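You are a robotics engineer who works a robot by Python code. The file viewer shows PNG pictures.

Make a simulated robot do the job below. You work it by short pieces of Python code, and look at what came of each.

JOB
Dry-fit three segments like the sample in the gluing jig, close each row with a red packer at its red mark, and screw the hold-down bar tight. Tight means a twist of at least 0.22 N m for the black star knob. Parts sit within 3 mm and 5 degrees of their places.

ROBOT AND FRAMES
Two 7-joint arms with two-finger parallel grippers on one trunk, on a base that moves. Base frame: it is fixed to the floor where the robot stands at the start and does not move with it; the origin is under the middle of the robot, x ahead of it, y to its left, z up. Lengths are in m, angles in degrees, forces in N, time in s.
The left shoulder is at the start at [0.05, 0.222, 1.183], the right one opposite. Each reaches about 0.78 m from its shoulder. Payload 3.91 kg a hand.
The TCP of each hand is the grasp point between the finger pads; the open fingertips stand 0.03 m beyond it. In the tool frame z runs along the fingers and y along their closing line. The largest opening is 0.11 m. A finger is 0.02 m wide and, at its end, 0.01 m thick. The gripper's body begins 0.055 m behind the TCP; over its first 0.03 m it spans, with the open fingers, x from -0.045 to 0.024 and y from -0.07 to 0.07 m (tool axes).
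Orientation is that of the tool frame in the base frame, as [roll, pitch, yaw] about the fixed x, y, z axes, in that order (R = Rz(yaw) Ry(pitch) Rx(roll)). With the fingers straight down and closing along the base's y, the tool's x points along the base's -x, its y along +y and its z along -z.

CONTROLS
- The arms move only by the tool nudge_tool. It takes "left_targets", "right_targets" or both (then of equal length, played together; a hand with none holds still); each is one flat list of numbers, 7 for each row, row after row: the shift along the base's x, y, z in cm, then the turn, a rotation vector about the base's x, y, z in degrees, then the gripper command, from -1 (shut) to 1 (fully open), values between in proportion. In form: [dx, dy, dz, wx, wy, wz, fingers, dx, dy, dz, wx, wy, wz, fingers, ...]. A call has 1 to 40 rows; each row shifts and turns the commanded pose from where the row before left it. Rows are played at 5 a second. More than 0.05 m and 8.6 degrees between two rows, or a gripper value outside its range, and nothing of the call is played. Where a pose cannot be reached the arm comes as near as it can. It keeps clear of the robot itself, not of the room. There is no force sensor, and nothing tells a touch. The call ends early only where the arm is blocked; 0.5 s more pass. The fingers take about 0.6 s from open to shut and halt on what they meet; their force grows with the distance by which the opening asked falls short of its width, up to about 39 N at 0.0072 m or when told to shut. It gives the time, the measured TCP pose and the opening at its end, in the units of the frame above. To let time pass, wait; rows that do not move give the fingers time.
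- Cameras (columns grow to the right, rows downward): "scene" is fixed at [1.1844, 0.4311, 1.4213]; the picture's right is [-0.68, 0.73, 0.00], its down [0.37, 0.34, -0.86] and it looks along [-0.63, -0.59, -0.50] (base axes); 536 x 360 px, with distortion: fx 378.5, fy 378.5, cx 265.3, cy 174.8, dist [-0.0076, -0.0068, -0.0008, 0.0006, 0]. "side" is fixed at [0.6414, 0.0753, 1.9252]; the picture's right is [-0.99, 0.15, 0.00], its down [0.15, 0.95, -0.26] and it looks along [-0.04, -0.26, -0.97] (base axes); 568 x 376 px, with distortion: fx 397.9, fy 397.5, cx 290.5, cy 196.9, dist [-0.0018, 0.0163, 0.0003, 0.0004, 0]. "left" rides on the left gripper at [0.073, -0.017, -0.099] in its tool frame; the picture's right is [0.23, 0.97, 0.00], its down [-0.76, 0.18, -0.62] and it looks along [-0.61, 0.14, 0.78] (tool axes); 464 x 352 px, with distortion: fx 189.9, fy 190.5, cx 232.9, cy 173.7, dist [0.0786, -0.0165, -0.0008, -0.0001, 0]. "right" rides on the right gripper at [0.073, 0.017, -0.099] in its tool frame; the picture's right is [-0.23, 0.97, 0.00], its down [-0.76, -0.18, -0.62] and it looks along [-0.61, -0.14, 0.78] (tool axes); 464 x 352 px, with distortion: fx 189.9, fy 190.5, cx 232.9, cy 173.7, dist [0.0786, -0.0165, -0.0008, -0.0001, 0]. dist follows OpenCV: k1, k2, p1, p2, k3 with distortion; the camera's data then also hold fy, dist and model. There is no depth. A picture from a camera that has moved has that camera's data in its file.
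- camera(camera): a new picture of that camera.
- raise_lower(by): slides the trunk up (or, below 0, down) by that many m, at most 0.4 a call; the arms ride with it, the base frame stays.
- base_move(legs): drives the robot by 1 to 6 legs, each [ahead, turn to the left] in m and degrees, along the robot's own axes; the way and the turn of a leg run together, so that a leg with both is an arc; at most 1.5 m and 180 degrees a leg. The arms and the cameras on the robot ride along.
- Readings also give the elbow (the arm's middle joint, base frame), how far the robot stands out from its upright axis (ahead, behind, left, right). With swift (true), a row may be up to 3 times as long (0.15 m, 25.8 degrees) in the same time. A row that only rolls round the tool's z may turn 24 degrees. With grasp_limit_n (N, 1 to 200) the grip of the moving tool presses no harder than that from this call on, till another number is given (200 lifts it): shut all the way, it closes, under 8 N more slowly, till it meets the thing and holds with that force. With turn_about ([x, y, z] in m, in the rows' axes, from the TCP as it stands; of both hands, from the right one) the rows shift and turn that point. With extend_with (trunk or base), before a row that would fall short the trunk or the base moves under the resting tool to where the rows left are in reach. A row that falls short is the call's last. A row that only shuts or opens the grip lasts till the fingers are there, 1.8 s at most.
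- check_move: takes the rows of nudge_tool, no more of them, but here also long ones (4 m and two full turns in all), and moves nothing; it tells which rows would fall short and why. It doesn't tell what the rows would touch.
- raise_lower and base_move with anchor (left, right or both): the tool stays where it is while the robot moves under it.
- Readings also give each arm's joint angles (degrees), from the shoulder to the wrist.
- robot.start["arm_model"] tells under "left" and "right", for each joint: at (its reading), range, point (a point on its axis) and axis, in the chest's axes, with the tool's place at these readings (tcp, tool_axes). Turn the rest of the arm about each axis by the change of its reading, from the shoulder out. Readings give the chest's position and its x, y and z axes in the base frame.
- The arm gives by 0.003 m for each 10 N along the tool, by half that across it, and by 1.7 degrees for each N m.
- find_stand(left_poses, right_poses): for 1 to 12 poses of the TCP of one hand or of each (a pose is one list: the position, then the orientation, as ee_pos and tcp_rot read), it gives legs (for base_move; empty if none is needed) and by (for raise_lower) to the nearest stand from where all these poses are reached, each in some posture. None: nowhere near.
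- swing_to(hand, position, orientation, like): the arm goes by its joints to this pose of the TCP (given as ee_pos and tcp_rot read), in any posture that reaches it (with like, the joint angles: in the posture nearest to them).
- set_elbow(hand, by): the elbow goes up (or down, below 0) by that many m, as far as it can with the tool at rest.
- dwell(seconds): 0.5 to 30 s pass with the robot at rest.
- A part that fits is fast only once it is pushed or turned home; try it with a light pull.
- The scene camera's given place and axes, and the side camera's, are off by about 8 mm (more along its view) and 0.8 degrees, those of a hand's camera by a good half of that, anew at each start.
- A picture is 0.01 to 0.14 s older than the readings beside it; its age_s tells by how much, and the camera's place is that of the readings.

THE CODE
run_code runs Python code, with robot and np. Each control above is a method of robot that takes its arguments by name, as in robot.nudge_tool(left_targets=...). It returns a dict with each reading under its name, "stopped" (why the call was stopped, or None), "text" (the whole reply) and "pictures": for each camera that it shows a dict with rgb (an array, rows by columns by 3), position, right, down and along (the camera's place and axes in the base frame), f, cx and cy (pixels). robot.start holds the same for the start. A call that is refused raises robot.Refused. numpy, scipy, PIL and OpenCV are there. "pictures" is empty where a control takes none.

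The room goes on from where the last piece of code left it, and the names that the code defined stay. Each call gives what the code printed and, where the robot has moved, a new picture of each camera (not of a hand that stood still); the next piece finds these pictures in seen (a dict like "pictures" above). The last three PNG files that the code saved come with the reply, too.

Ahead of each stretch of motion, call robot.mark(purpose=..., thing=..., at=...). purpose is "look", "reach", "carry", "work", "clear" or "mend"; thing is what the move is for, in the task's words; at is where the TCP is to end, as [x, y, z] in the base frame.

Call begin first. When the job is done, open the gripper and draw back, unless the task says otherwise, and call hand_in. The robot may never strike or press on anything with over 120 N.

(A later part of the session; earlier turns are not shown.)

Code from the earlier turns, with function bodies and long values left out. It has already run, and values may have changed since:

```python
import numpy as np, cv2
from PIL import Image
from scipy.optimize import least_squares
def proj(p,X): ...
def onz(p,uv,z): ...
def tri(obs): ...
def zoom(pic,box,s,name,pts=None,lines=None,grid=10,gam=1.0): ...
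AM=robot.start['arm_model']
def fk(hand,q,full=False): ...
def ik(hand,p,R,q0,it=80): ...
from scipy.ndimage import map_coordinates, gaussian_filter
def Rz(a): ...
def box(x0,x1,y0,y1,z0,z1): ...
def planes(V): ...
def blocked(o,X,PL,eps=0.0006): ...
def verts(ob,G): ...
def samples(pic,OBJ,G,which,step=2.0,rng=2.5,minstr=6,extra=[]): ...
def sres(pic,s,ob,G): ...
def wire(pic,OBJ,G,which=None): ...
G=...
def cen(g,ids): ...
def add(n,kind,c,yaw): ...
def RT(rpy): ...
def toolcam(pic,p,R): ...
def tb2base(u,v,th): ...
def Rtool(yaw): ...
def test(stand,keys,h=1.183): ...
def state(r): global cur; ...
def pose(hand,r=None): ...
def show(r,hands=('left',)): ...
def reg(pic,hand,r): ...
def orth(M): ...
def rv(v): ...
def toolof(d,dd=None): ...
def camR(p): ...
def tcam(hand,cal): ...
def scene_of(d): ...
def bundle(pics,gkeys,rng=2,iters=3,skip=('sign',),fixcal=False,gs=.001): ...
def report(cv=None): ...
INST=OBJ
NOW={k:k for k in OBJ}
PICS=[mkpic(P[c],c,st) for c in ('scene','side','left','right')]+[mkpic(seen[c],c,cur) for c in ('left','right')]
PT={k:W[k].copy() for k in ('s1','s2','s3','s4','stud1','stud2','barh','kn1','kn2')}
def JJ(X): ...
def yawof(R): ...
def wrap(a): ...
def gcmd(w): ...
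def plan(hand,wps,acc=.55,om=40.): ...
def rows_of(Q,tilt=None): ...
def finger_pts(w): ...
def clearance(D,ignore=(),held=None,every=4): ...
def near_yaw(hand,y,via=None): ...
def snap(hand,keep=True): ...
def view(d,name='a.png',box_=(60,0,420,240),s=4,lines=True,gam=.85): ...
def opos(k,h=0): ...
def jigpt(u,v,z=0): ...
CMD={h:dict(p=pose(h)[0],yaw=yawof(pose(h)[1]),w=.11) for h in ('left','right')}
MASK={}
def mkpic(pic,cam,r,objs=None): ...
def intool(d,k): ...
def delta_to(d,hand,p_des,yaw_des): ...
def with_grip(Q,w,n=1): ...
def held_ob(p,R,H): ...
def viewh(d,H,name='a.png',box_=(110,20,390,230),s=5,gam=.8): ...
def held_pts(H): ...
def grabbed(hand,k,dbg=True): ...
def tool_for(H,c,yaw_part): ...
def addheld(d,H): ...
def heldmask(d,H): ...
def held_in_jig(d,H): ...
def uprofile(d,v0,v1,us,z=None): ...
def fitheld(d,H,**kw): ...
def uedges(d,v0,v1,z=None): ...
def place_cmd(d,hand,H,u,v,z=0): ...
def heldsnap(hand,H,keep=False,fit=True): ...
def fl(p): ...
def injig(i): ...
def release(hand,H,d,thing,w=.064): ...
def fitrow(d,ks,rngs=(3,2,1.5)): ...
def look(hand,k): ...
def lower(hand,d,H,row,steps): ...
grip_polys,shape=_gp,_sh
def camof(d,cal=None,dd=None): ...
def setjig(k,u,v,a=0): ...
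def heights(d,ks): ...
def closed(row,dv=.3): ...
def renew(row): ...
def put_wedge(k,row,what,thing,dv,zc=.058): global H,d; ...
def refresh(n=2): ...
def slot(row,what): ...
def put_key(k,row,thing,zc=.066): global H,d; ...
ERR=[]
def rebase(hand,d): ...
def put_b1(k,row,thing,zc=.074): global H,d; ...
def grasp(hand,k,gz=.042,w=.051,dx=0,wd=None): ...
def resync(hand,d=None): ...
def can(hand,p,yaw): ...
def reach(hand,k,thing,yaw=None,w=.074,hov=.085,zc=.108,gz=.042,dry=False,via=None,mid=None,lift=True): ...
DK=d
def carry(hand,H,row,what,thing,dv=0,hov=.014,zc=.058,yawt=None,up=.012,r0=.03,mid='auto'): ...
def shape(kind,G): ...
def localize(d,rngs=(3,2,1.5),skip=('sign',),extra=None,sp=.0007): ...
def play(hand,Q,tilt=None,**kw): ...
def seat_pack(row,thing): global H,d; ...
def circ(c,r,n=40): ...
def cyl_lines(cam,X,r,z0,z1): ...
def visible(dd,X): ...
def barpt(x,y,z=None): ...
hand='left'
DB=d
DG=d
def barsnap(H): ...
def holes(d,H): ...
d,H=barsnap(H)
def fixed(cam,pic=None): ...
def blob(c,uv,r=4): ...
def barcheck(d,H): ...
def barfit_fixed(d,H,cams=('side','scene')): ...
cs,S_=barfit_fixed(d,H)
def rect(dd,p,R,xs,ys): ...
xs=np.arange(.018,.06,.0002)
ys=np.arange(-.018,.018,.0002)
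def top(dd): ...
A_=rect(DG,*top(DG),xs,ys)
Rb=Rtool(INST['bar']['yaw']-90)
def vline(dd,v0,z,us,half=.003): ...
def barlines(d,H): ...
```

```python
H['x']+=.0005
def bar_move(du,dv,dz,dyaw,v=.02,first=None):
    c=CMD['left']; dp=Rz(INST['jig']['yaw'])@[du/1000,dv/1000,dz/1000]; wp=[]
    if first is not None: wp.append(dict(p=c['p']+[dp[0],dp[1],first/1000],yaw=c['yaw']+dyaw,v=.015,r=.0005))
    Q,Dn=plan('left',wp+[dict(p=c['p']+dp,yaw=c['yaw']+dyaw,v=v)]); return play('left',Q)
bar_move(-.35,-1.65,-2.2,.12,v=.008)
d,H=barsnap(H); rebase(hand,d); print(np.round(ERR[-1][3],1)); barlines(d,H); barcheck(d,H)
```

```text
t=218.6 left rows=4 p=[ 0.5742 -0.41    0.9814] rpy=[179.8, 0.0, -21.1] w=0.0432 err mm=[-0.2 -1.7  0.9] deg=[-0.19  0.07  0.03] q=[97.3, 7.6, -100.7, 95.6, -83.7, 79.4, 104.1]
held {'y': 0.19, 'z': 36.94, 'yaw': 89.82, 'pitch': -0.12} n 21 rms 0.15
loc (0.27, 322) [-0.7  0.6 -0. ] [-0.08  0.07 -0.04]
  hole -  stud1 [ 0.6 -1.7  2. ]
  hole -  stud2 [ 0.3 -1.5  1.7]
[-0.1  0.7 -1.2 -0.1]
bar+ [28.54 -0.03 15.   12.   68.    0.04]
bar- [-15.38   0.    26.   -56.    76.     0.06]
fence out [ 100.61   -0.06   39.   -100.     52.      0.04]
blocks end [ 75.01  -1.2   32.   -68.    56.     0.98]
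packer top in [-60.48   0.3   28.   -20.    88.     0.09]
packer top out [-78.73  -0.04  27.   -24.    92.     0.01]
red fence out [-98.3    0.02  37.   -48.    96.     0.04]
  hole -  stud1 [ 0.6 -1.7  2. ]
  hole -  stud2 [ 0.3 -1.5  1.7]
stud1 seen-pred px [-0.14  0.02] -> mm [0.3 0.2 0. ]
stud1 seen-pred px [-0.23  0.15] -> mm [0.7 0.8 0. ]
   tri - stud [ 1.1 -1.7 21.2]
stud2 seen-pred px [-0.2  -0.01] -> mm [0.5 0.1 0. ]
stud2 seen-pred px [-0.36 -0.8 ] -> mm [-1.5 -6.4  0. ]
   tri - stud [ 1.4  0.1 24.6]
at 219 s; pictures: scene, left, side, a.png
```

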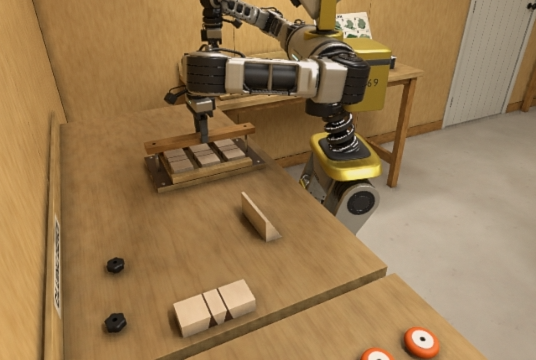

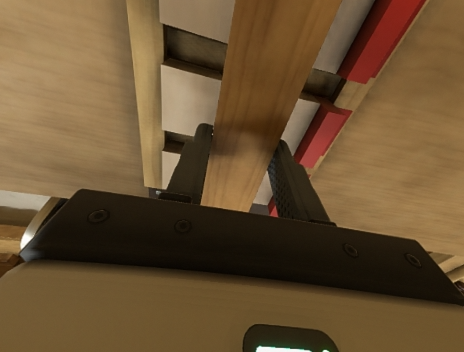

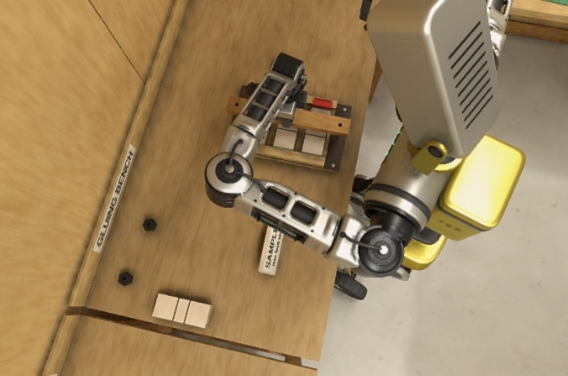

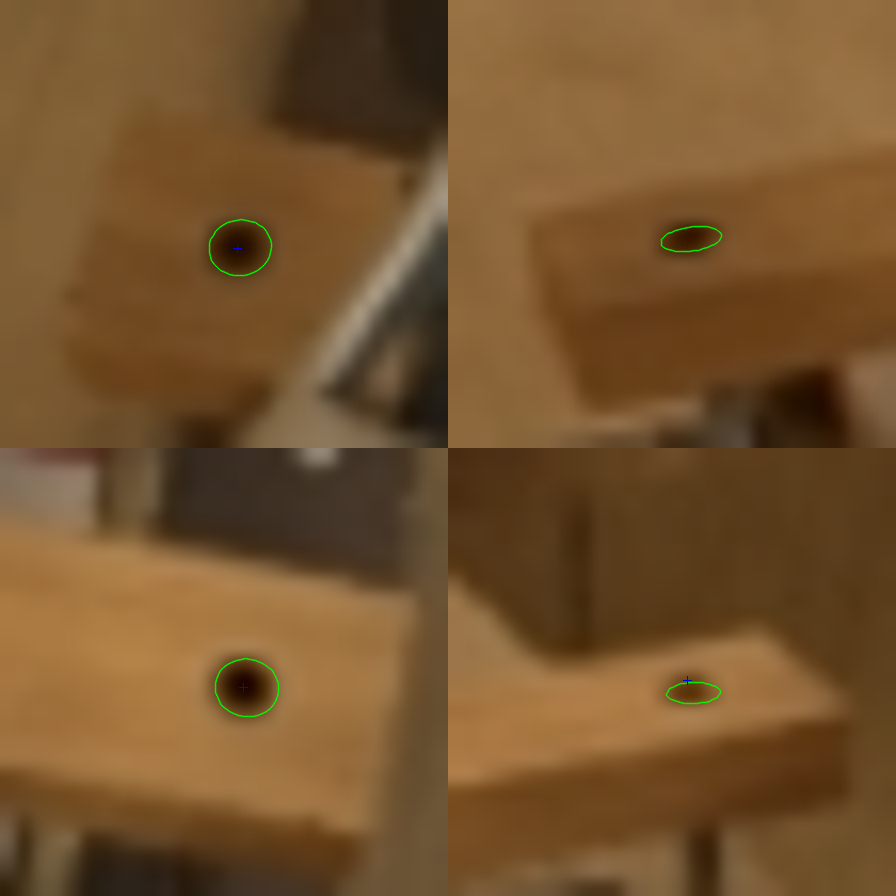

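```python
import inspect
robot.mark(purpose='carry',thing='hold-down bar',at=[0.574,-0.408,0.941])
r=bar_move(-0.6,1.55,-8,0,v=.02,first=-0.5)
show(r) if False else None
print(r['stopped'],pose('left')[0])
d,H=barsnap(H)
rebase('left',d); print(ERR[-1]); print(H)
viewh(d,H,'a.png',box_=(0,0,464,352),s=3)
```

```text
t=219.6 left rows=3 p=[ 0.5749 -0.407   0.9743] rpy=[179.8, 0.0, -21.2] w=0.0432 err mm=[0.7 1.2 1.4] deg=[-0.19  0.07 -0.03] q=[96.7, 7.8, -101.4, 96.2, -84.5, 78.7, 104.5]
None [ 0.5749 -0.407   0.9743]
held {'y': 0.18, 'z': 36.89, 'yaw': 89.84, 'pitch': -0.08} n 21 rms 0.14
loc (0.28, 330) [-0.9  0.  -0.5] [-0.03  0.14 -0.02]
  hole -  stud1 [-0.4  0.6 -5.7]
  hole -  stud2 [-0.7  0.9 -5.7]
('left', 219.6, array([ 0.5741, -0.4074,  0.9733]), array([-0.1467,  1.5326, -0.7856, -0.1469]))
{'kind': 'bar', 'name': 'bar', 'x': 9.999999999999999e-05, 'y': np.float64(0.00017910206197488046), 'z': np.float64(0.03689019374375644), 'yaw': np.float64(89.83646082554215), 'pitch': np.float64(-0.07929940389478742)}
at 220 s; pictures: scene, left, side, a.png
```

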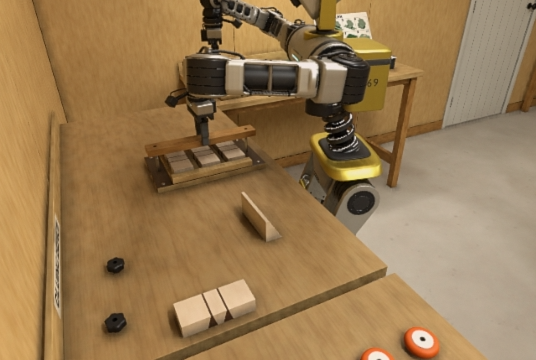

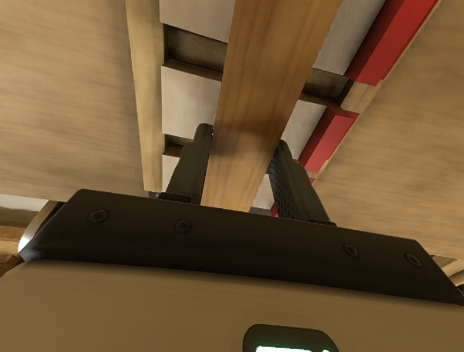

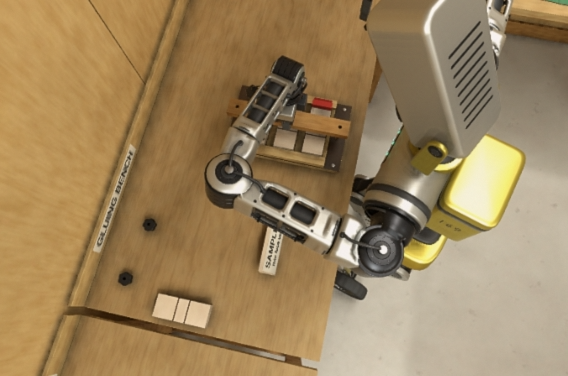

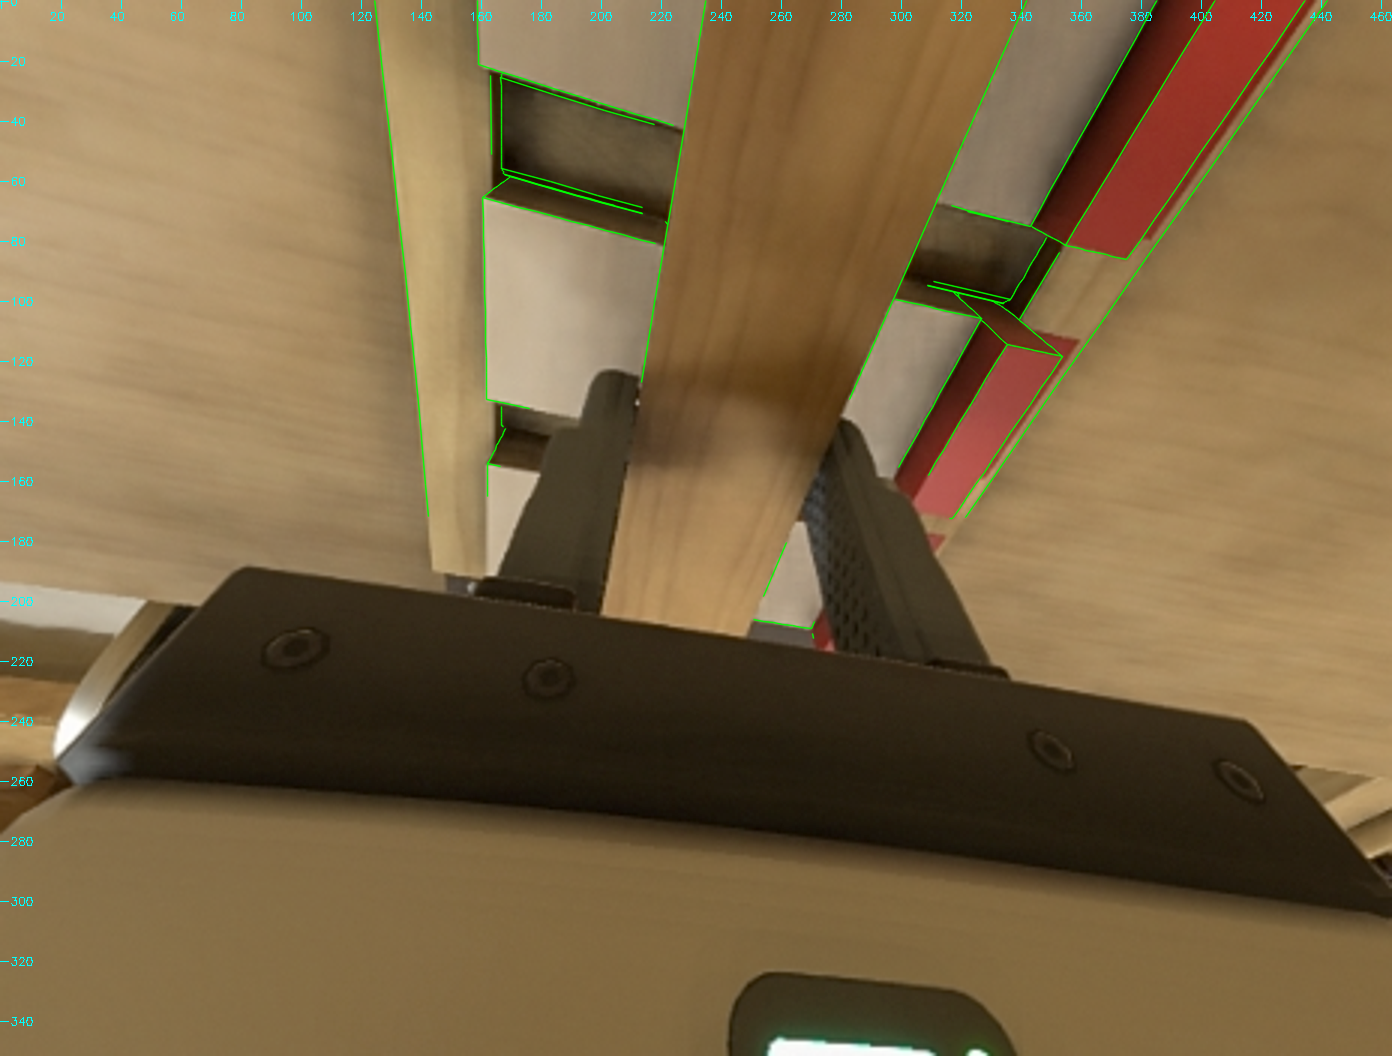

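```python
r=bar_move(0.3,-0.3,-32.3,0,v=.04)
d,H=barsnap(H)
rebase('left',d); print(ERR[-1]); 
o=held_ob(*toolof(d),H); print('bar bottom',o['dz']*1000, JJ([o['x'],o['y'],G['zt']+o['dz']]))
viewh(d,H,'a.png',box_=(0,0,464,352),s=3)
```

```text
t=220.9 left rows=5 p=[ 0.5748 -0.408   0.9414] rpy=[179.8, 0.0, -21.2] w=0.0432 err mm=[ 0.5 -0.2  0.4] deg=[-0.19  0.07  0.01] q=[93.5, 7.0, -104.0, 94.9, -87.7, 76.0, 104.4]
held {'y': 0.2, 'z': 36.92, 'yaw': 89.9, 'pitch': -0.08} n 21 rms 0.09
loc (0.19, 323) [-1.1  0.6  0. ] [-0.07  0.07 -0.03]
  hole -  stud1 [  1.   -0.6 -37.5]
  hole -  stud2 [  0.7  -0.5 -37.8]
('left', 220.9, array([ 0.5749, -0.409 ,  0.9414]), array([ 0.4668,  0.2969, -0.3938, -0.1768]))
bar bottom 46.70805222643959 [ 0.9  7.5 46.7]
at 221 s; pictures: scene, left, side, a.png
```

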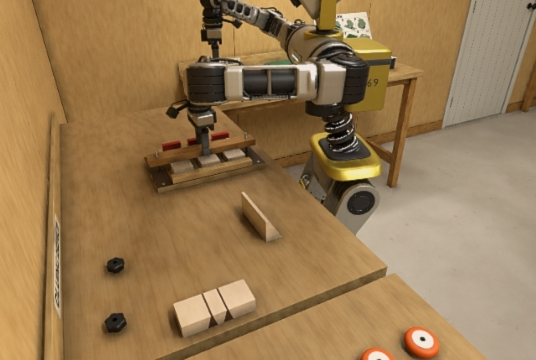

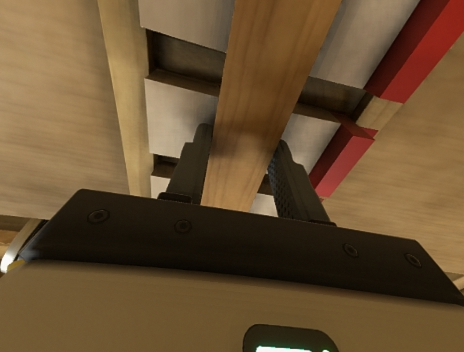

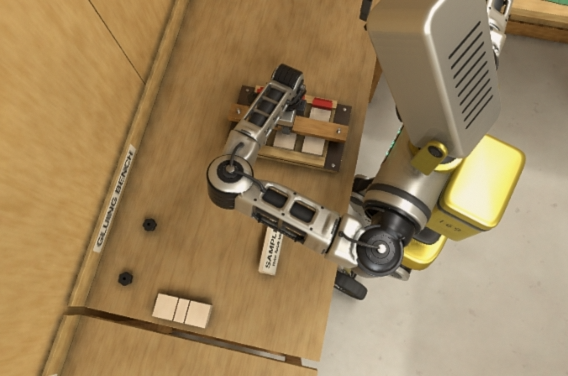

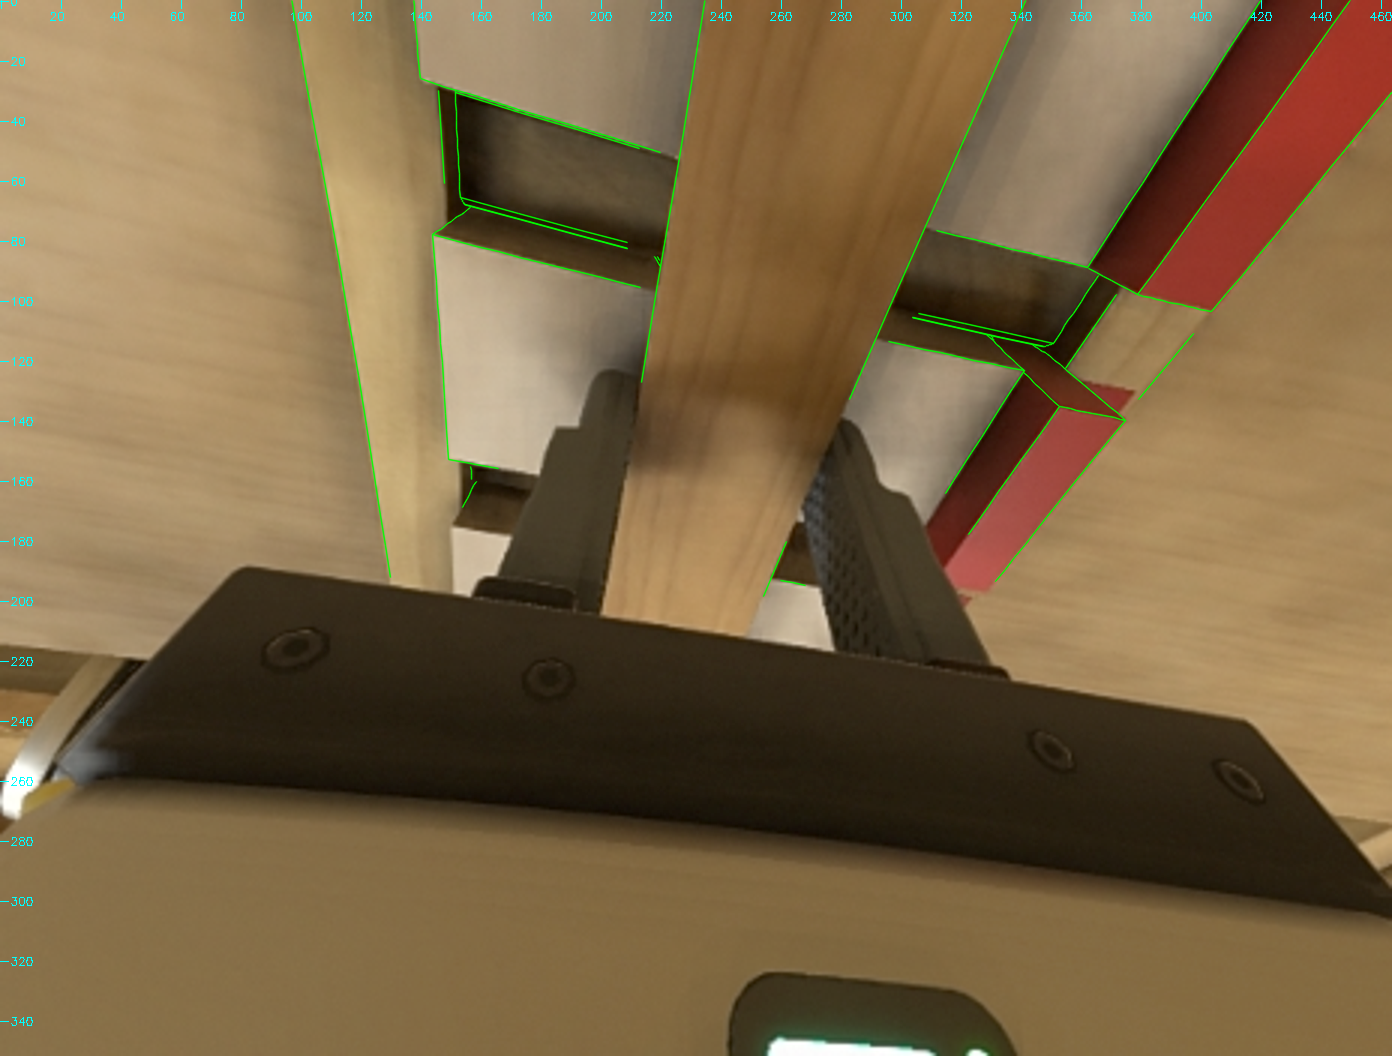

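```python
print(DK.keys())
cK=camof(DK)
for k in ('kn1','kn2'): print(k,PT[k],proj(cK,PT[k][None]))
print(toolof(DK)[0], yawof(toolof(DK)[1]))
ims=[]
for k in ('kn1','kn2'):
    q=np.round(proj(cK,PT[k][None])[0]).astype(int)
    ims.append(zoom(cK,(q[0]-30,q[1]-26,q[0]+30,q[1]+34),12,None,pts=[proj(cK,PT[k][None])[0]],gam=.45))
Image.fromarray(np.hstack(ims)).save('a.png')
# which stored pictures show the knobs close
for i,p_ in enumerate(PICS):
    try:
        c_=camof(p_)
    except Exception as e:
        continue
    out=[]
    for k in ('kn1','kn2'):
        v=PT[k]-c_['position']; zc=v@c_['along']
        if zc>0:
            q=proj(c_,PT[k][None])[0]
            if 5<q[0]<460 and 5<q[1]<195 and np.linalg.norm(v)<.42 and zc/np.linalg.norm(v)>.5: out.append((k,np.round(q),round(np.linalg.norm(v),3)))
    if out: print(i,p_.get('t'),out)
```

```text
dict_keys(['raw', 'cam', 'd', 'flt', 'tool', 'w', 'src', 'objs', 'mask', 'pts'])
kn1 [ 0.985  -0.1936  0.8793] [[302.176   34.2947]]
kn2 [ 1.0558 -0.0609  0.8789] [[206.5032 183.5618]]
[ 1.0231 -0.1317  0.942 ] -101.31891755961267
42 None [('kn1', array([302.,  34.]), np.float64(0.164)), ('kn2', array([207., 184.]), np.float64(0.214))]
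45 None [('kn1', array([122.,  75.]), np.float64(0.181))]
48 None [('kn2', array([122., 129.]), np.float64(0.207))]
at 221 s; pictures: a.png
```

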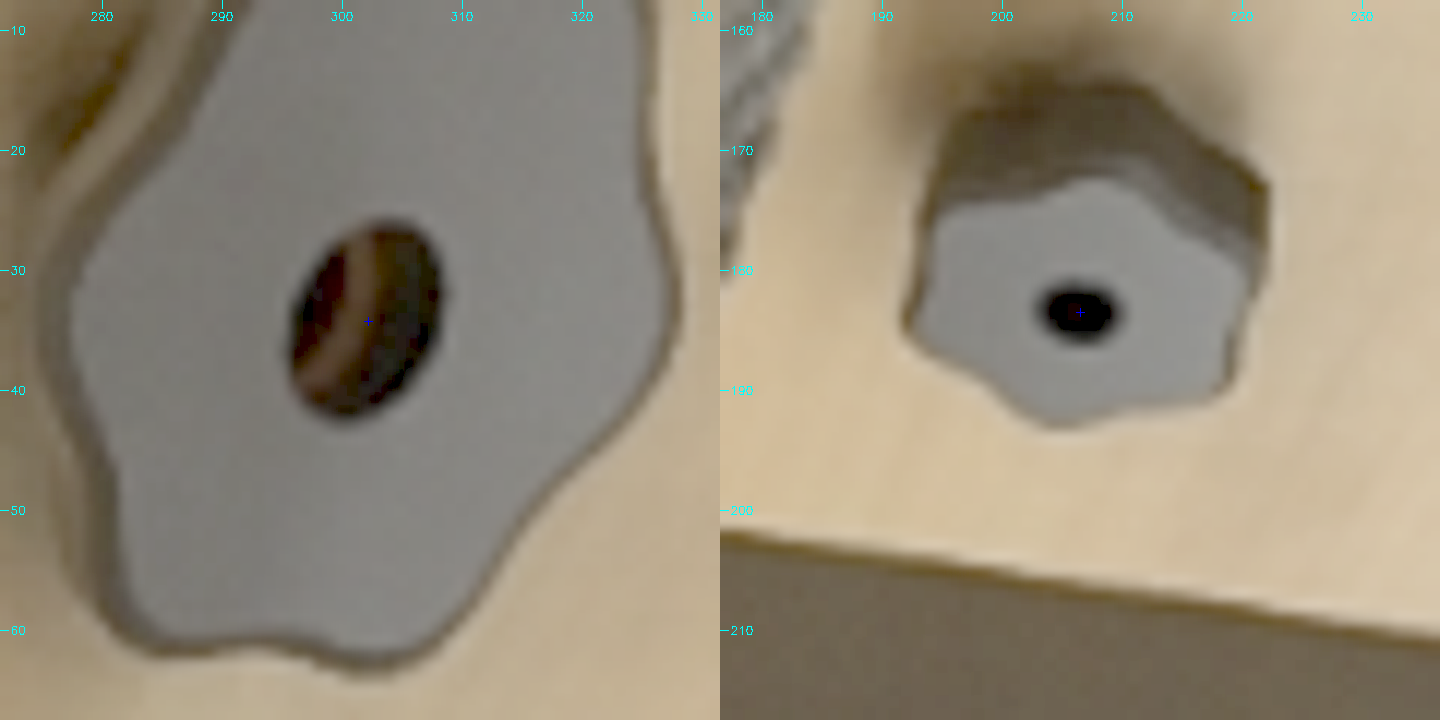

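```python
def rect(c_,X0,half=.03,n=480,gam=.45,yaw=0):
    # top-down view: right = +y_neg? use base axes: columns = +x, rows = -y
    s=np.linspace(-half,half,n); A,B=np.meshgrid(s,-s)
    P=np.c_[A.ravel(),B.ravel(),np.zeros(n*n)]@Rz(yaw).T+X0
    q=proj(c_,P).astype(np.float32).reshape(n,n,2)
    im=cv2.remap(c_['rgb'],q[...,0],q[...,1],cv2.INTER_CUBIC)
    im=np.ascontiguousarray((255*(im/255.)**gam).astype(np.uint8))
    for rr in (.005,.0175,.02): cv2.circle(im,(n//2,n//2),int(round(rr/half*n/2)),(0,255,0),1,cv2.LINE_AA)
    return im
ims=[rect(camof(PICS[i]),PT[k]) for i,k in ((42,'kn1'),(45,'kn1'),(42,'kn2'),(48,'kn2'))]
Image.fromarray(np.vstack([np.hstack(ims[:2]),np.hstack(ims[2:])])).save('a.png')
ims=[]
for i,k in ((45,'kn1'),(48,'kn2')):
    c_=camof(PICS[i]); q=np.round(proj(c_,PT[k][None])[0]).astype(int)
    ims.append(zoom(c_,(q[0]-40,q[1]-44,q[0]+40,q[1]+36),9,None,pts=[proj(c_,PT[k][None])[0],proj(c_,(PT[k]*[1,1,0]+[0,0,G['zt']])[None])[0]],gam=.45))
Image.fromarray(np.hstack(ims)).save('b.png')
```

```text
at 221 s; pictures: a.png, b.png
```

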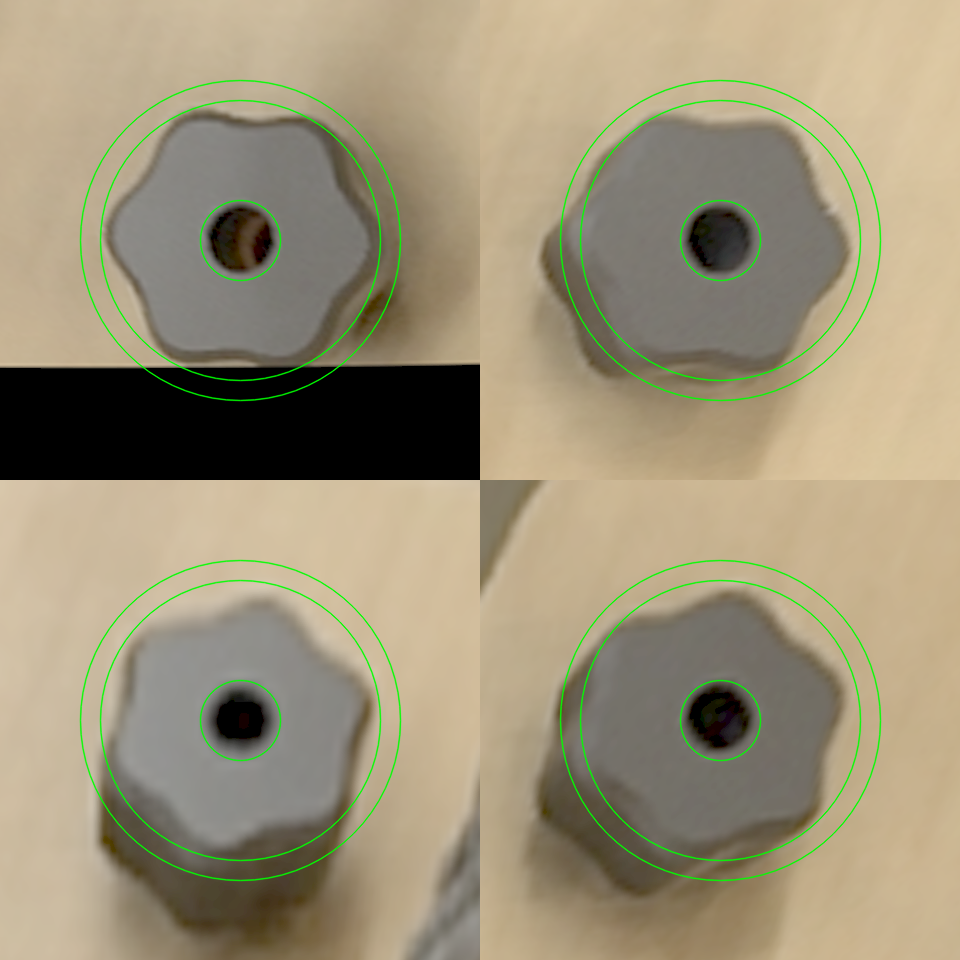

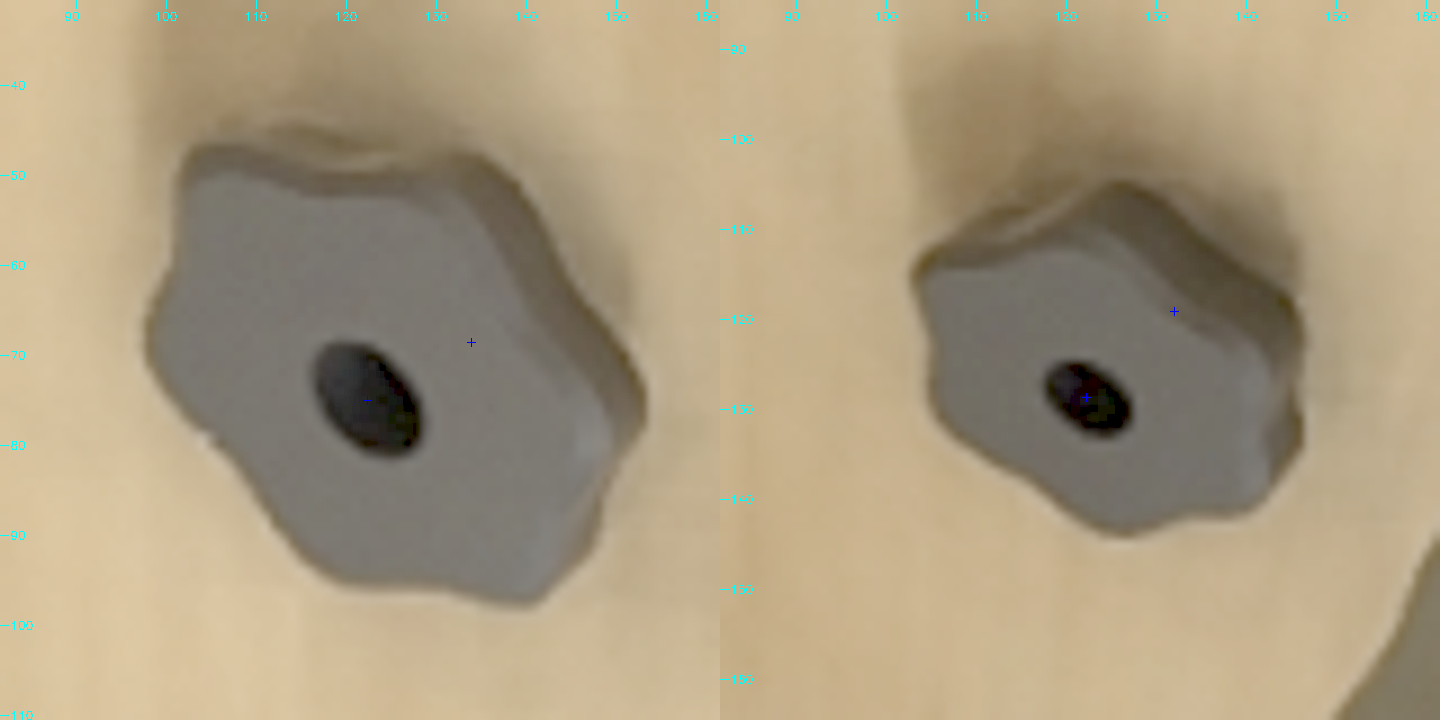

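```python
from scipy.optimize import least_squares
from scipy.ndimage import map_coordinates, gaussian_filter
def gray(c_,s=.5):
    g=(c_['rgb'].astype(float).mean(2)/255.)**.6
    return gaussian_filter(g,s)
def samp(g,q): return map_coordinates(g,[q[...,1],q[...,0]],order=3,mode='nearest')
def radial(c_,g,X0,th,r0,r1,sign,R=np.eye(3),n=41):
    rr=np.linspace(0,1,n)[None]*(np.asarray(r1)-np.asarray(r0))[...,None]+np.asarray(r0)[...,None]*np.ones((len(th),1))
    P=np.stack([rr*np.cos(th)[:,None],rr*np.sin(th)[:,None],0*rr],-1)@R.T+X0
    v=samp(g,proj(c_,P.reshape(-1,3)).reshape(len(th),n,2))
    dv=np.gradient(v,axis=1)*sign if sign else np.abs(np.gradient(v,axis=1))
    k=np.clip(dv.argmax(1),1,n-2); i=np.arange(len(th)); a,b,c=dv[i,k-1],dv[i,k],dv[i,k+1]
    off=np.clip(.5*(a-c)/np.minimum(a-2*b+c,-1e-9),-1,1); st=rr[:,1]-rr[:,0]
    return rr[i,k]+off*st, b/st/1000
def holefit(c_,X0,sign=1,r=.0043,w=.0022,it=3):
    g=gray(c_); X=np.array(X0,float).copy(); th=np.linspace(0,2*np.pi,48,endpoint=False)
    for _ in range(it):
        rr,s=radial(c_,g,X,th,r-w,r+w,sign)
        f=lambda p:(p[0]*np.cos(th)+p[1]*np.sin(th)+p[2]-rr*1000)
        o=least_squares(f,[0,0,r*1000],loss='soft_l1',f_scale=.1); X[:2]+=o.x[:2]/1000
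    return X,o.x[2],np.sqrt(np.mean(o.fun**2))
rays={}
for i,k in ((42,'kn1'),(45,'kn1'),(42,'kn2'),(48,'kn2')):
    c_=camof(PICS[i]); X,rh,rms=holefit(c_,PT[k]); print(i,k,np.round((X-PT[k])*1000,2),round(rh,2),round(rms,3))
    th=np.radians(np.arange(0,360,3.)); rr,s=radial(c_,gray(c_),X,th,.012,.0195,1,n=61)
    v=X-c_['position']; az=np.arctan2(v[1],v[0]); ok=(np.cos(th-az)>0.1)&(s>.03)
    if np.hypot(*v[:2])<.03: ok=(s>.03)&(np.sin(th)>-.7)
    f=lambda p:p[0]+p[1]*np.cos(6*(th[ok]-np.radians(p[2])))+p[3]*np.cos(12*(th[ok]-np.radians(p[2])))-rr[ok]*1000
    o=least_squares(f,[15.5,1.2,0 if k=='kn1' else 15,0],loss='soft_l1',f_scale=.2); print('   ',np.round(o.x,2),ok.sum(),np.round(np.sqrt(np.mean(o.fun**2)),2),np.round(v*1000))
```

```text
42 kn1 [0.11 0.1  0.  ] 4.17 0.063
    [15.98  1.2  -3.9   0.03] 56 0.19 [ -46.   10. -157.]
45 kn1 [-0.06  0.02  0.  ] 4.14 0.091
    [15.47  0.99 -3.46  0.02] 56 0.34 [  80.   40. -158.]
42 kn2 [0.06 0.12 0.  ] 3.65 0.137
    [14.88  1.32 16.02  0.07] 56 0.79 [  25.  143. -157.]
48 kn2 [-0.11  0.26  0.  ] 4.06 0.107
    [15.16  0.96 15.72 -0.01] 57 0.43 [  96.   86. -163.]
at 221 s; pictures: none, as the robot has not moved
```

```python
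KY={'kn1':-3.7,'kn2':15.9}
print({k:v for k,v in cur.items() if k not in ('text','pictures')})
```

```text
{'stopped': None, 't': 220.9, 'left_ee_pos': [0.5748, -0.408, 0.9414], 'left_tcp_rot': [179.8, 0.0, -21.2], 'left_gripper_width': 0.0432, 'left_joint angles': [93.5, 7.0, -104.0, 94.9, -87.7, 76.0, 104.4], 'left_elbow': [0.7203, -0.1672, 1.1969], 'right_ee_pos': [0.319, -0.628, 1.1115], 'right_tcp_rot': [179.9, -0.1, 141.6], 'right_gripper_width': 0.1099, 'right_joint angles': [97.4, 85.3, -73.3, 120.1, -76.8, 110.3, -142.7], 'right_elbow': [0.0512, -0.602, 1.1998], "left joints allow a turn about the tool's z of": [270.0, -70.0], 'trunk travel left (down, up)': [-0.428, 0.055], 'robot x, y, heading': [0.3011, -0.1393, -38.4], 'stands out': [0.473, 0.293, 0.294, 0.58], 'chest position': [0.3006, -0.141, 1.1874], 'chest axes': [[0.7833, -0.6217, -0.0001], [0.6217, 0.7833, 0.0], [0.0, -0.0001, 1.0]]}
at 221 s; pictures: none, as the robot has not moved
```

```python
def chest():
    return np.array(cur['chest position']),np.array(cur['chest axes']).T
def iktest(p,yaw,dh=0,q0=None):
    c,Rb=chest(); pc=Rb.T@(np.array(p)-c-[0,0,dh]); q,e=ik('left',pc,Rb.T@Rtool(yaw),q0 or cur['left_joint angles'])
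    pp,RR,pts,axs=fk('left',q,True)
    return np.round(q).astype(int).tolist(),round(e*1000,1),round(np.linalg.norm(pts[5]-pts[1])*1000), np.round(Rb@pts[3]+c+[0,0,dh],3).tolist()
print(AM['left']['range'])
zg=G['zt']+.0374
for k,ys in (('kn1',(-3.7,-63.7,-123.7)),('kn2',(15.9,-44.1,-104.1))):
    for y in ys:
        for dh in ((0,) if k=='kn1' else (0,-.05,-.1,-.15)):
            for up in (0,.05,.1):
                print(k,y,dh,up,iktest([*PT[k][:2],zg+up],y,dh))
for k in ('stud1','stud2'):
    for dh in (0,-.1):
        for y in (40,-111,-260):
            q0=list(cur['left_joint angles']); q0[6]=float(np.clip(y+125,-160,160))
            print(k,dh,y,iktest([*PT[k][:2],G['zt']+.105],y,dh,q0))
```

```text
[[-66.0, 170.0], [-23.0, 147.0], [-147.0, 147.0], [2.0, 144.0], [-164.0, 164.0], [-115.0, 115.0], [-172.0, 172.0]]
kn1 -3.7 0 0 ([79, 40, -90, 47, -91, 79, 42], np.float64(0.0), 553, [0.773, -0.006, 1.141])
kn1 -3.7 0 0.05 ([85, 42, -93, 51, -89, 83, 43], np.float64(0.0), 546, [0.776, 0.002, 1.168])
kn1 -3.7 0 0.1 ([92, 43, -95, 52, -86, 88, 44], np.float64(0.0), 543, [0.776, 0.005, 1.194])
kn1 -63.7 0 0 ([79, 40, -90, 47, -91, 79, -18], np.float64(0.0), 553, [0.773, -0.007, 1.141])
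kn1 -63.7 0 0.05 ([86, 42, -93, 51, -89, 83, -17], np.float64(0.0), 546, [0.776, 0.002, 1.168])
kn1 -63.7 0 0.1 ([92, 43, -95, 52, -86, 88, -16], np.float64(0.0), 543, [0.776, 0.005, 1.194])
kn1 -123.7 0 0 ([79, 40, -91, 47, -91, 79, -78], np.float64(0.0), 553, [0.773, -0.007, 1.142])
kn1 -123.7 0 0.05 ([86, 42, -93, 51, -89, 83, -77], np.float64(0.0), 546, [0.776, 0.002, 1.168])
kn1 -123.7 0 0.1 ([92, 43, -95, 52, -86, 88, -76], np.float64(0.0), 544, [0.776, 0.005, 1.194])
kn2 15.9 0 0 ([78, 34, -85, 5, -89, 80, 25], np.float64(2.9), 587, [0.769, -0.036, 1.135])
kn2 15.9 0 0.05 ([84, 42, -88, 20, -89, 85, 32], np.float64(0.0), 584, [0.775, 0.001, 1.162])
kn2 15.9 0 0.1 ([90, 44, -91, 24, -89, 90, 34], np.float64(0.0), 581, [0.776, 0.01, 1.187])
kn2 15.9 -0.05 0 ([84, 42, -88, 20, -89, 85, 32], np.float64(0.0), 584, [0.775, 0.001, 1.112])
kn2 15.9 -0.05 0.05 ([90, 44, -91, 24, -89, 90, 34], np.float64(0.0), 581, [0.776, 0.01, 1.137])
kn2 15.9 -0.05 0.1 ([96, 42, -93, 21, -89, 95, 33], np.float64(0.0), 583, [0.775, 0.003, 1.161])
kn2 15.9 -0.1 0 ([90, 44, -91, 24, -89, 90, 34], np.float64(0.0), 581, [0.776, 0.01, 1.087])
kn2 15.9 -0.1 0.05 ([96, 42, -93, 21, -89, 95, 33], np.float64(0.0), 583, [0.775, 0.003, 1.111])
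kn2 15.9 -0.1 0.1 ([101, 36, -92, 8, -93, 100, 26], np.float64(2.1), 587, [0.77, -0.03, 1.137])
kn2 15.9 -0.15 0 ([96, 42, -93, 21, -89, 95, 33], np.float64(0.0), 583, [0.775, 0.003, 1.061])
kn2 15.9 -0.15 0.05 ([101, 36, -92, 8, -93, 100, 26], np.float64(2.1), 587, [0.77, -0.03, 1.087])
kn2 15.9 -0.15 0.1 ([108, 41, -95, 21, -92, 104, 33], np.float64(11.8), 583, [0.767, 0.005, 1.109])
kn2 -44.1 0 0 ([78, 34, -85, 5, -89, 80, -35], np.float64(3.0), 587, [0.769, -0.036, 1.135])
kn2 -44.1 0 0.05 ([84, 42, -88, 20, -89, 85, -28], np.float64(0.0), 584, [0.775, 0.001, 1.162])
kn2 -44.1 0 0.1 ([90, 44, -91, 24, -89, 90, -26], np.float64(0.0), 581, [0.776, 0.01, 1.187])
kn2 -44.1 -0.05 0 ([84, 42, -88, 20, -89, 85, -28], np.float64(0.0), 584, [0.775, 0.001, 1.112])
kn2 -44.1 -0.05 0.05 ([90, 44, -91, 24, -89, 90, -26], np.float64(0.0), 581, [0.776, 0.01, 1.137])
kn2 -44.1 -0.05 0.1 ([96, 42, -93, 21, -89, 95, -27], np.float64(0.0), 583, [0.775, 0.002, 1.161])
kn2 -44.1 -0.1 0 ([90, 44, -91, 24, -89, 90, -26], np.float64(0.0), 581, [0.776, 0.01, 1.087])
kn2 -44.1 -0.1 0.05 ([96, 42, -93, 21, -89, 95, -27], np.float64(0.0), 583, [0.775, 0.002, 1.111])
kn2 -44.1 -0.1 0.1 ([101, 36, -93, 8, -93, 100, -34], np.float64(2.2), 587, [0.77, -0.03, 1.137])
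kn2 -44.1 -0.15 0 ([96, 42, -93, 21, -89, 95, -27], np.float64(0.0), 583, [0.775, 0.002, 1.061])
kn2 -44.1 -0.15 0.05 ([101, 36, -93, 8, -93, 100, -34], np.float64(2.2), 587, [0.77, -0.03, 1.087])
kn2 -44.1 -0.15 0.1 ([107, 33, -96, 4, -93, 104, -36], np.float64(14.9), 587, [0.764, -0.039, 1.112])
kn2 -104.1 0 0 ([78, 34, -85, 5, -89, 80, -95], np.float64(3.0), 587, [0.769, -0.037, 1.135])
kn2 -104.1 0 0.05 ([84, 42, -88, 20, -89, 85, -88], np.float64(0.0), 584, [0.775, 0.001, 1.162])
kn2 -104.1 0 0.1 ([90, 44, -91, 24, -89, 90, -86], np.float64(0.0), 581, [0.776, 0.01, 1.187])
kn2 -104.1 -0.05 0 ([84, 42, -88, 20, -89, 85, -88], np.float64(0.0), 584, [0.775, 0.001, 1.112])
kn2 -104.1 -0.05 0.05 ([90, 44, -91, 24, -89, 90, -86], np.float64(0.0), 581, [0.776, 0.01, 1.137])
kn2 -104.1 -0.05 0.1 ([96, 42, -93, 21, -89, 95, -87], np.float64(0.0), 583, [0.775, 0.002, 1.161])
kn2 -104.1 -0.1 0 ([90, 44, -91, 24, -89, 90, -86], np.float64(0.0), 581, [0.776, 0.01, 1.087])
kn2 -104.1 -0.1 0.05 ([96, 42, -93, 21, -89, 95, -87], np.float64(0.0), 583, [0.775, 0.002, 1.111])
kn2 -104.1 -0.1 0.1 ([101, 36, -93, 8, -93, 100, -94], np.float64(2.2), 587, [0.77, -0.03, 1.137])
kn2 -104.1 -0.15 0 ([96, 42, -93, 21, -89, 95, -87], np.float64(0.0), 583, [0.775, 0.002, 1.061])
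kn2 -104.1 -0.15 0.05 ([101, 36, -93, 8, -93, 100, -94], np.float64(2.2), 587, [0.77, -0.03, 1.087])
kn2 -104.1 -0.15 0.1 ([108, 41, -95, 21, -92, 104, -87], np.float64(11.9), 583, [0.767, 0.005, 1.109])
stud1 0 40 ([92, 6, -100, 65, -84, 82, 137], np.float64(0.0), 515, [0.719, -0.174, 1.192])
stud1 0 -111 ([91, 6, -99, 65, -86, 82, -14], np.float64(0.0), 515, [0.719, -0.173, 1.189])
stud1 0 -260 ([90, 6, -97, 65, -87, 83, -163], np.float64(0.0), 515, [0.72, -0.173, 1.184])
stud1 -0.1 40 ([106, 5, -104, 64, -70, 86, 134], np.float64(0.0), 518, [0.708, -0.171, 1.165])
stud1 -0.1 -111 ([104, 6, -100, 64, -74, 88, -16], np.float64(0.0), 518, [0.711, -0.171, 1.155])
stud1 -0.1 -260 ([101, 6, -95, 64, -79, 92, -164], np.float64(0.0), 518, [0.715, -0.171, 1.141])
stud2 0 40 ([141, -21, -126, 112, -36, 33, 165], np.float64(22.0), 362, [0.543, -0.205, 1.392])
stud2 0 -111 ([97, -4, -101, 111, -88, 76, 42], np.float64(0.0), 363, [0.684, -0.211, 1.219])
stud2 0 -260 ([97, -4, -101, 111, -88, 77, -107], np.float64(0.0), 363, [0.684, -0.211, 1.218])
stud2 -0.1 40 ([151, -13, -118, 110, -27, 48, 158], np.float64(0.0), 367, [0.54, -0.154, 1.334])
stud2 -0.1 -111 ([115, -2, -95, 110, -68, 77, 36], np.float64(0.0), 367, [0.671, -0.189, 1.21])
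stud2 -0.1 -260 ([113, -2, -93, 110, -70, 79, -112], np.float64(0.0), 367, [0.675, -0.191, 1.2])
at 221 s; pictures: none, as the robot has not moved
```

```python
o=held_ob(*toolof(d),H)
INST['bar*']=dict(kind='bar',x=o['x'],y=o['y'],yaw=o['yaw'],dz=.0462)
c=CMD['left']; p0=c['p'].copy(); y0=c['yaw']
zg=G['zt']+.0374
robot.mark(purpose='clear',thing='hold-down bar',at=[float(p0[0]),float(p0[1]),float(p0[2]+.03)])
Q=np.array([np.r_[p0,y0,c['w']],np.r_[p0-[0,0,.0005],y0,c['w']],np.r_[p0-[0,0,.0005],y0,.056]])
r=play('left',Q); NOW['bar']='bar*'
c=CMD['left']; yk=y0+wrap(KY['kn1']+60-y0)
hov=np.r_[PT['kn1'][:2],zg+.036]
wps=[dict(p=c['p']+[0,0,.045],yaw=y0,w=.056,v=.12,r=.025),dict(p=np.r_[PT['kn1'][:2]-[.012,.008],zg+.075],yaw=yk,w=.05,v=.3,r=.03),dict(p=hov,yaw=yk,w=.05,v=.12)]
Q,Dn=plan('left',wps)
print(len(Q),yk,clearance(Dn))
print(robot.check_move(left_targets=fl(rows_of(Q).ravel()))['text'])
```

```text
t=221.6 left rows=2 p=[ 0.5751 -0.4092  0.9427] rpy=[179.7, 0.0, -21.2] w=0.0564 err mm=[ 0.2 -0.2  1.8] deg=[-0.28  0.11  0.04] q=[93.5, 7.2, -104.0, 95.0, -87.7, 76.0, 104.3]
17 416.3 {'bar': 5.7, 'D': 6.9, 'F': 6.9, 'k1': 11.3}
every row is in reach
at 222 s; pictures: scene, left, side
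```

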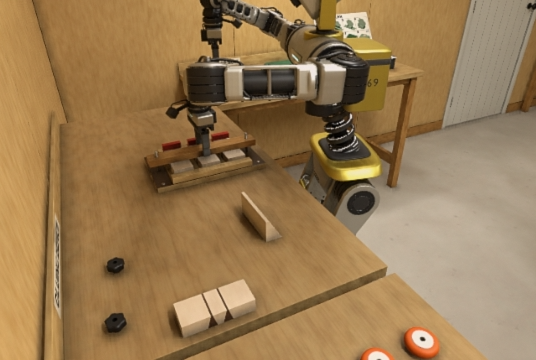

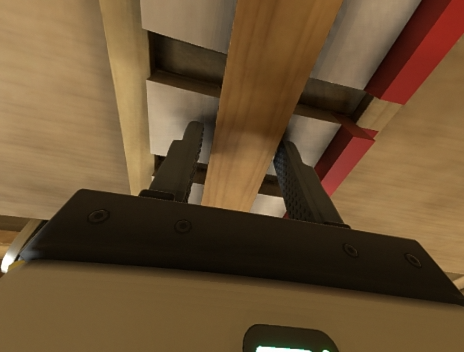

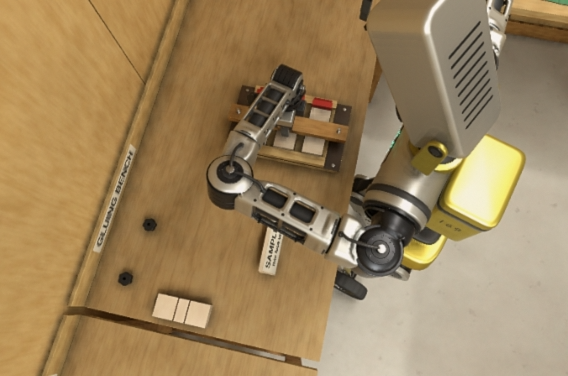

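```python
DBAR0=snap('left',keep=False)
FX0={k:robot.camera(camera=k)['pictures'][k] for k in ('scene','side')}
robot.mark(purpose='reach',thing='black star knob',at=[float(x) for x in hov])
r=play('left',Q)
d=snap('left',keep=False)
try: print('loc',localize(d),np.round(d['d'][:3]*1000,1),np.round(np.degrees(d['d'][3:]),2))
except Exception as e: print('loc fail',e)
c_=camof(d); X,rh,rms=holefit(c_,PT['kn1']); print(np.round((X-PT['kn1'])*1000,2),rh,rms)
Image.fromarray(rect(c_,X,yaw=0)).save('a.png')
zoom(c_,(0,0,464,352),3,'b.png',pts=[proj(c_,X[None])[0]],grid=20,gam=.7)
```

```text
t=225.2 left rows=16 p=[ 0.9836 -0.1935  0.9296] rpy=[179.8, 0.0, 56.3] w=0.0499 err mm=[-1.4  0.1 -1.6] deg=[-0.11 -0.17 -0.  ] q=[89.7, 41.2, -106.2, 50.3, -79.5, 77.0, 102.8]
loc None [0. 0. 0.] [0. 0. 0.]
[ 0.33 -0.41  0.  ] 4.092119972076115 0.091033515621745
at 225 s; pictures: scene, left, side, a.png, b.png
```

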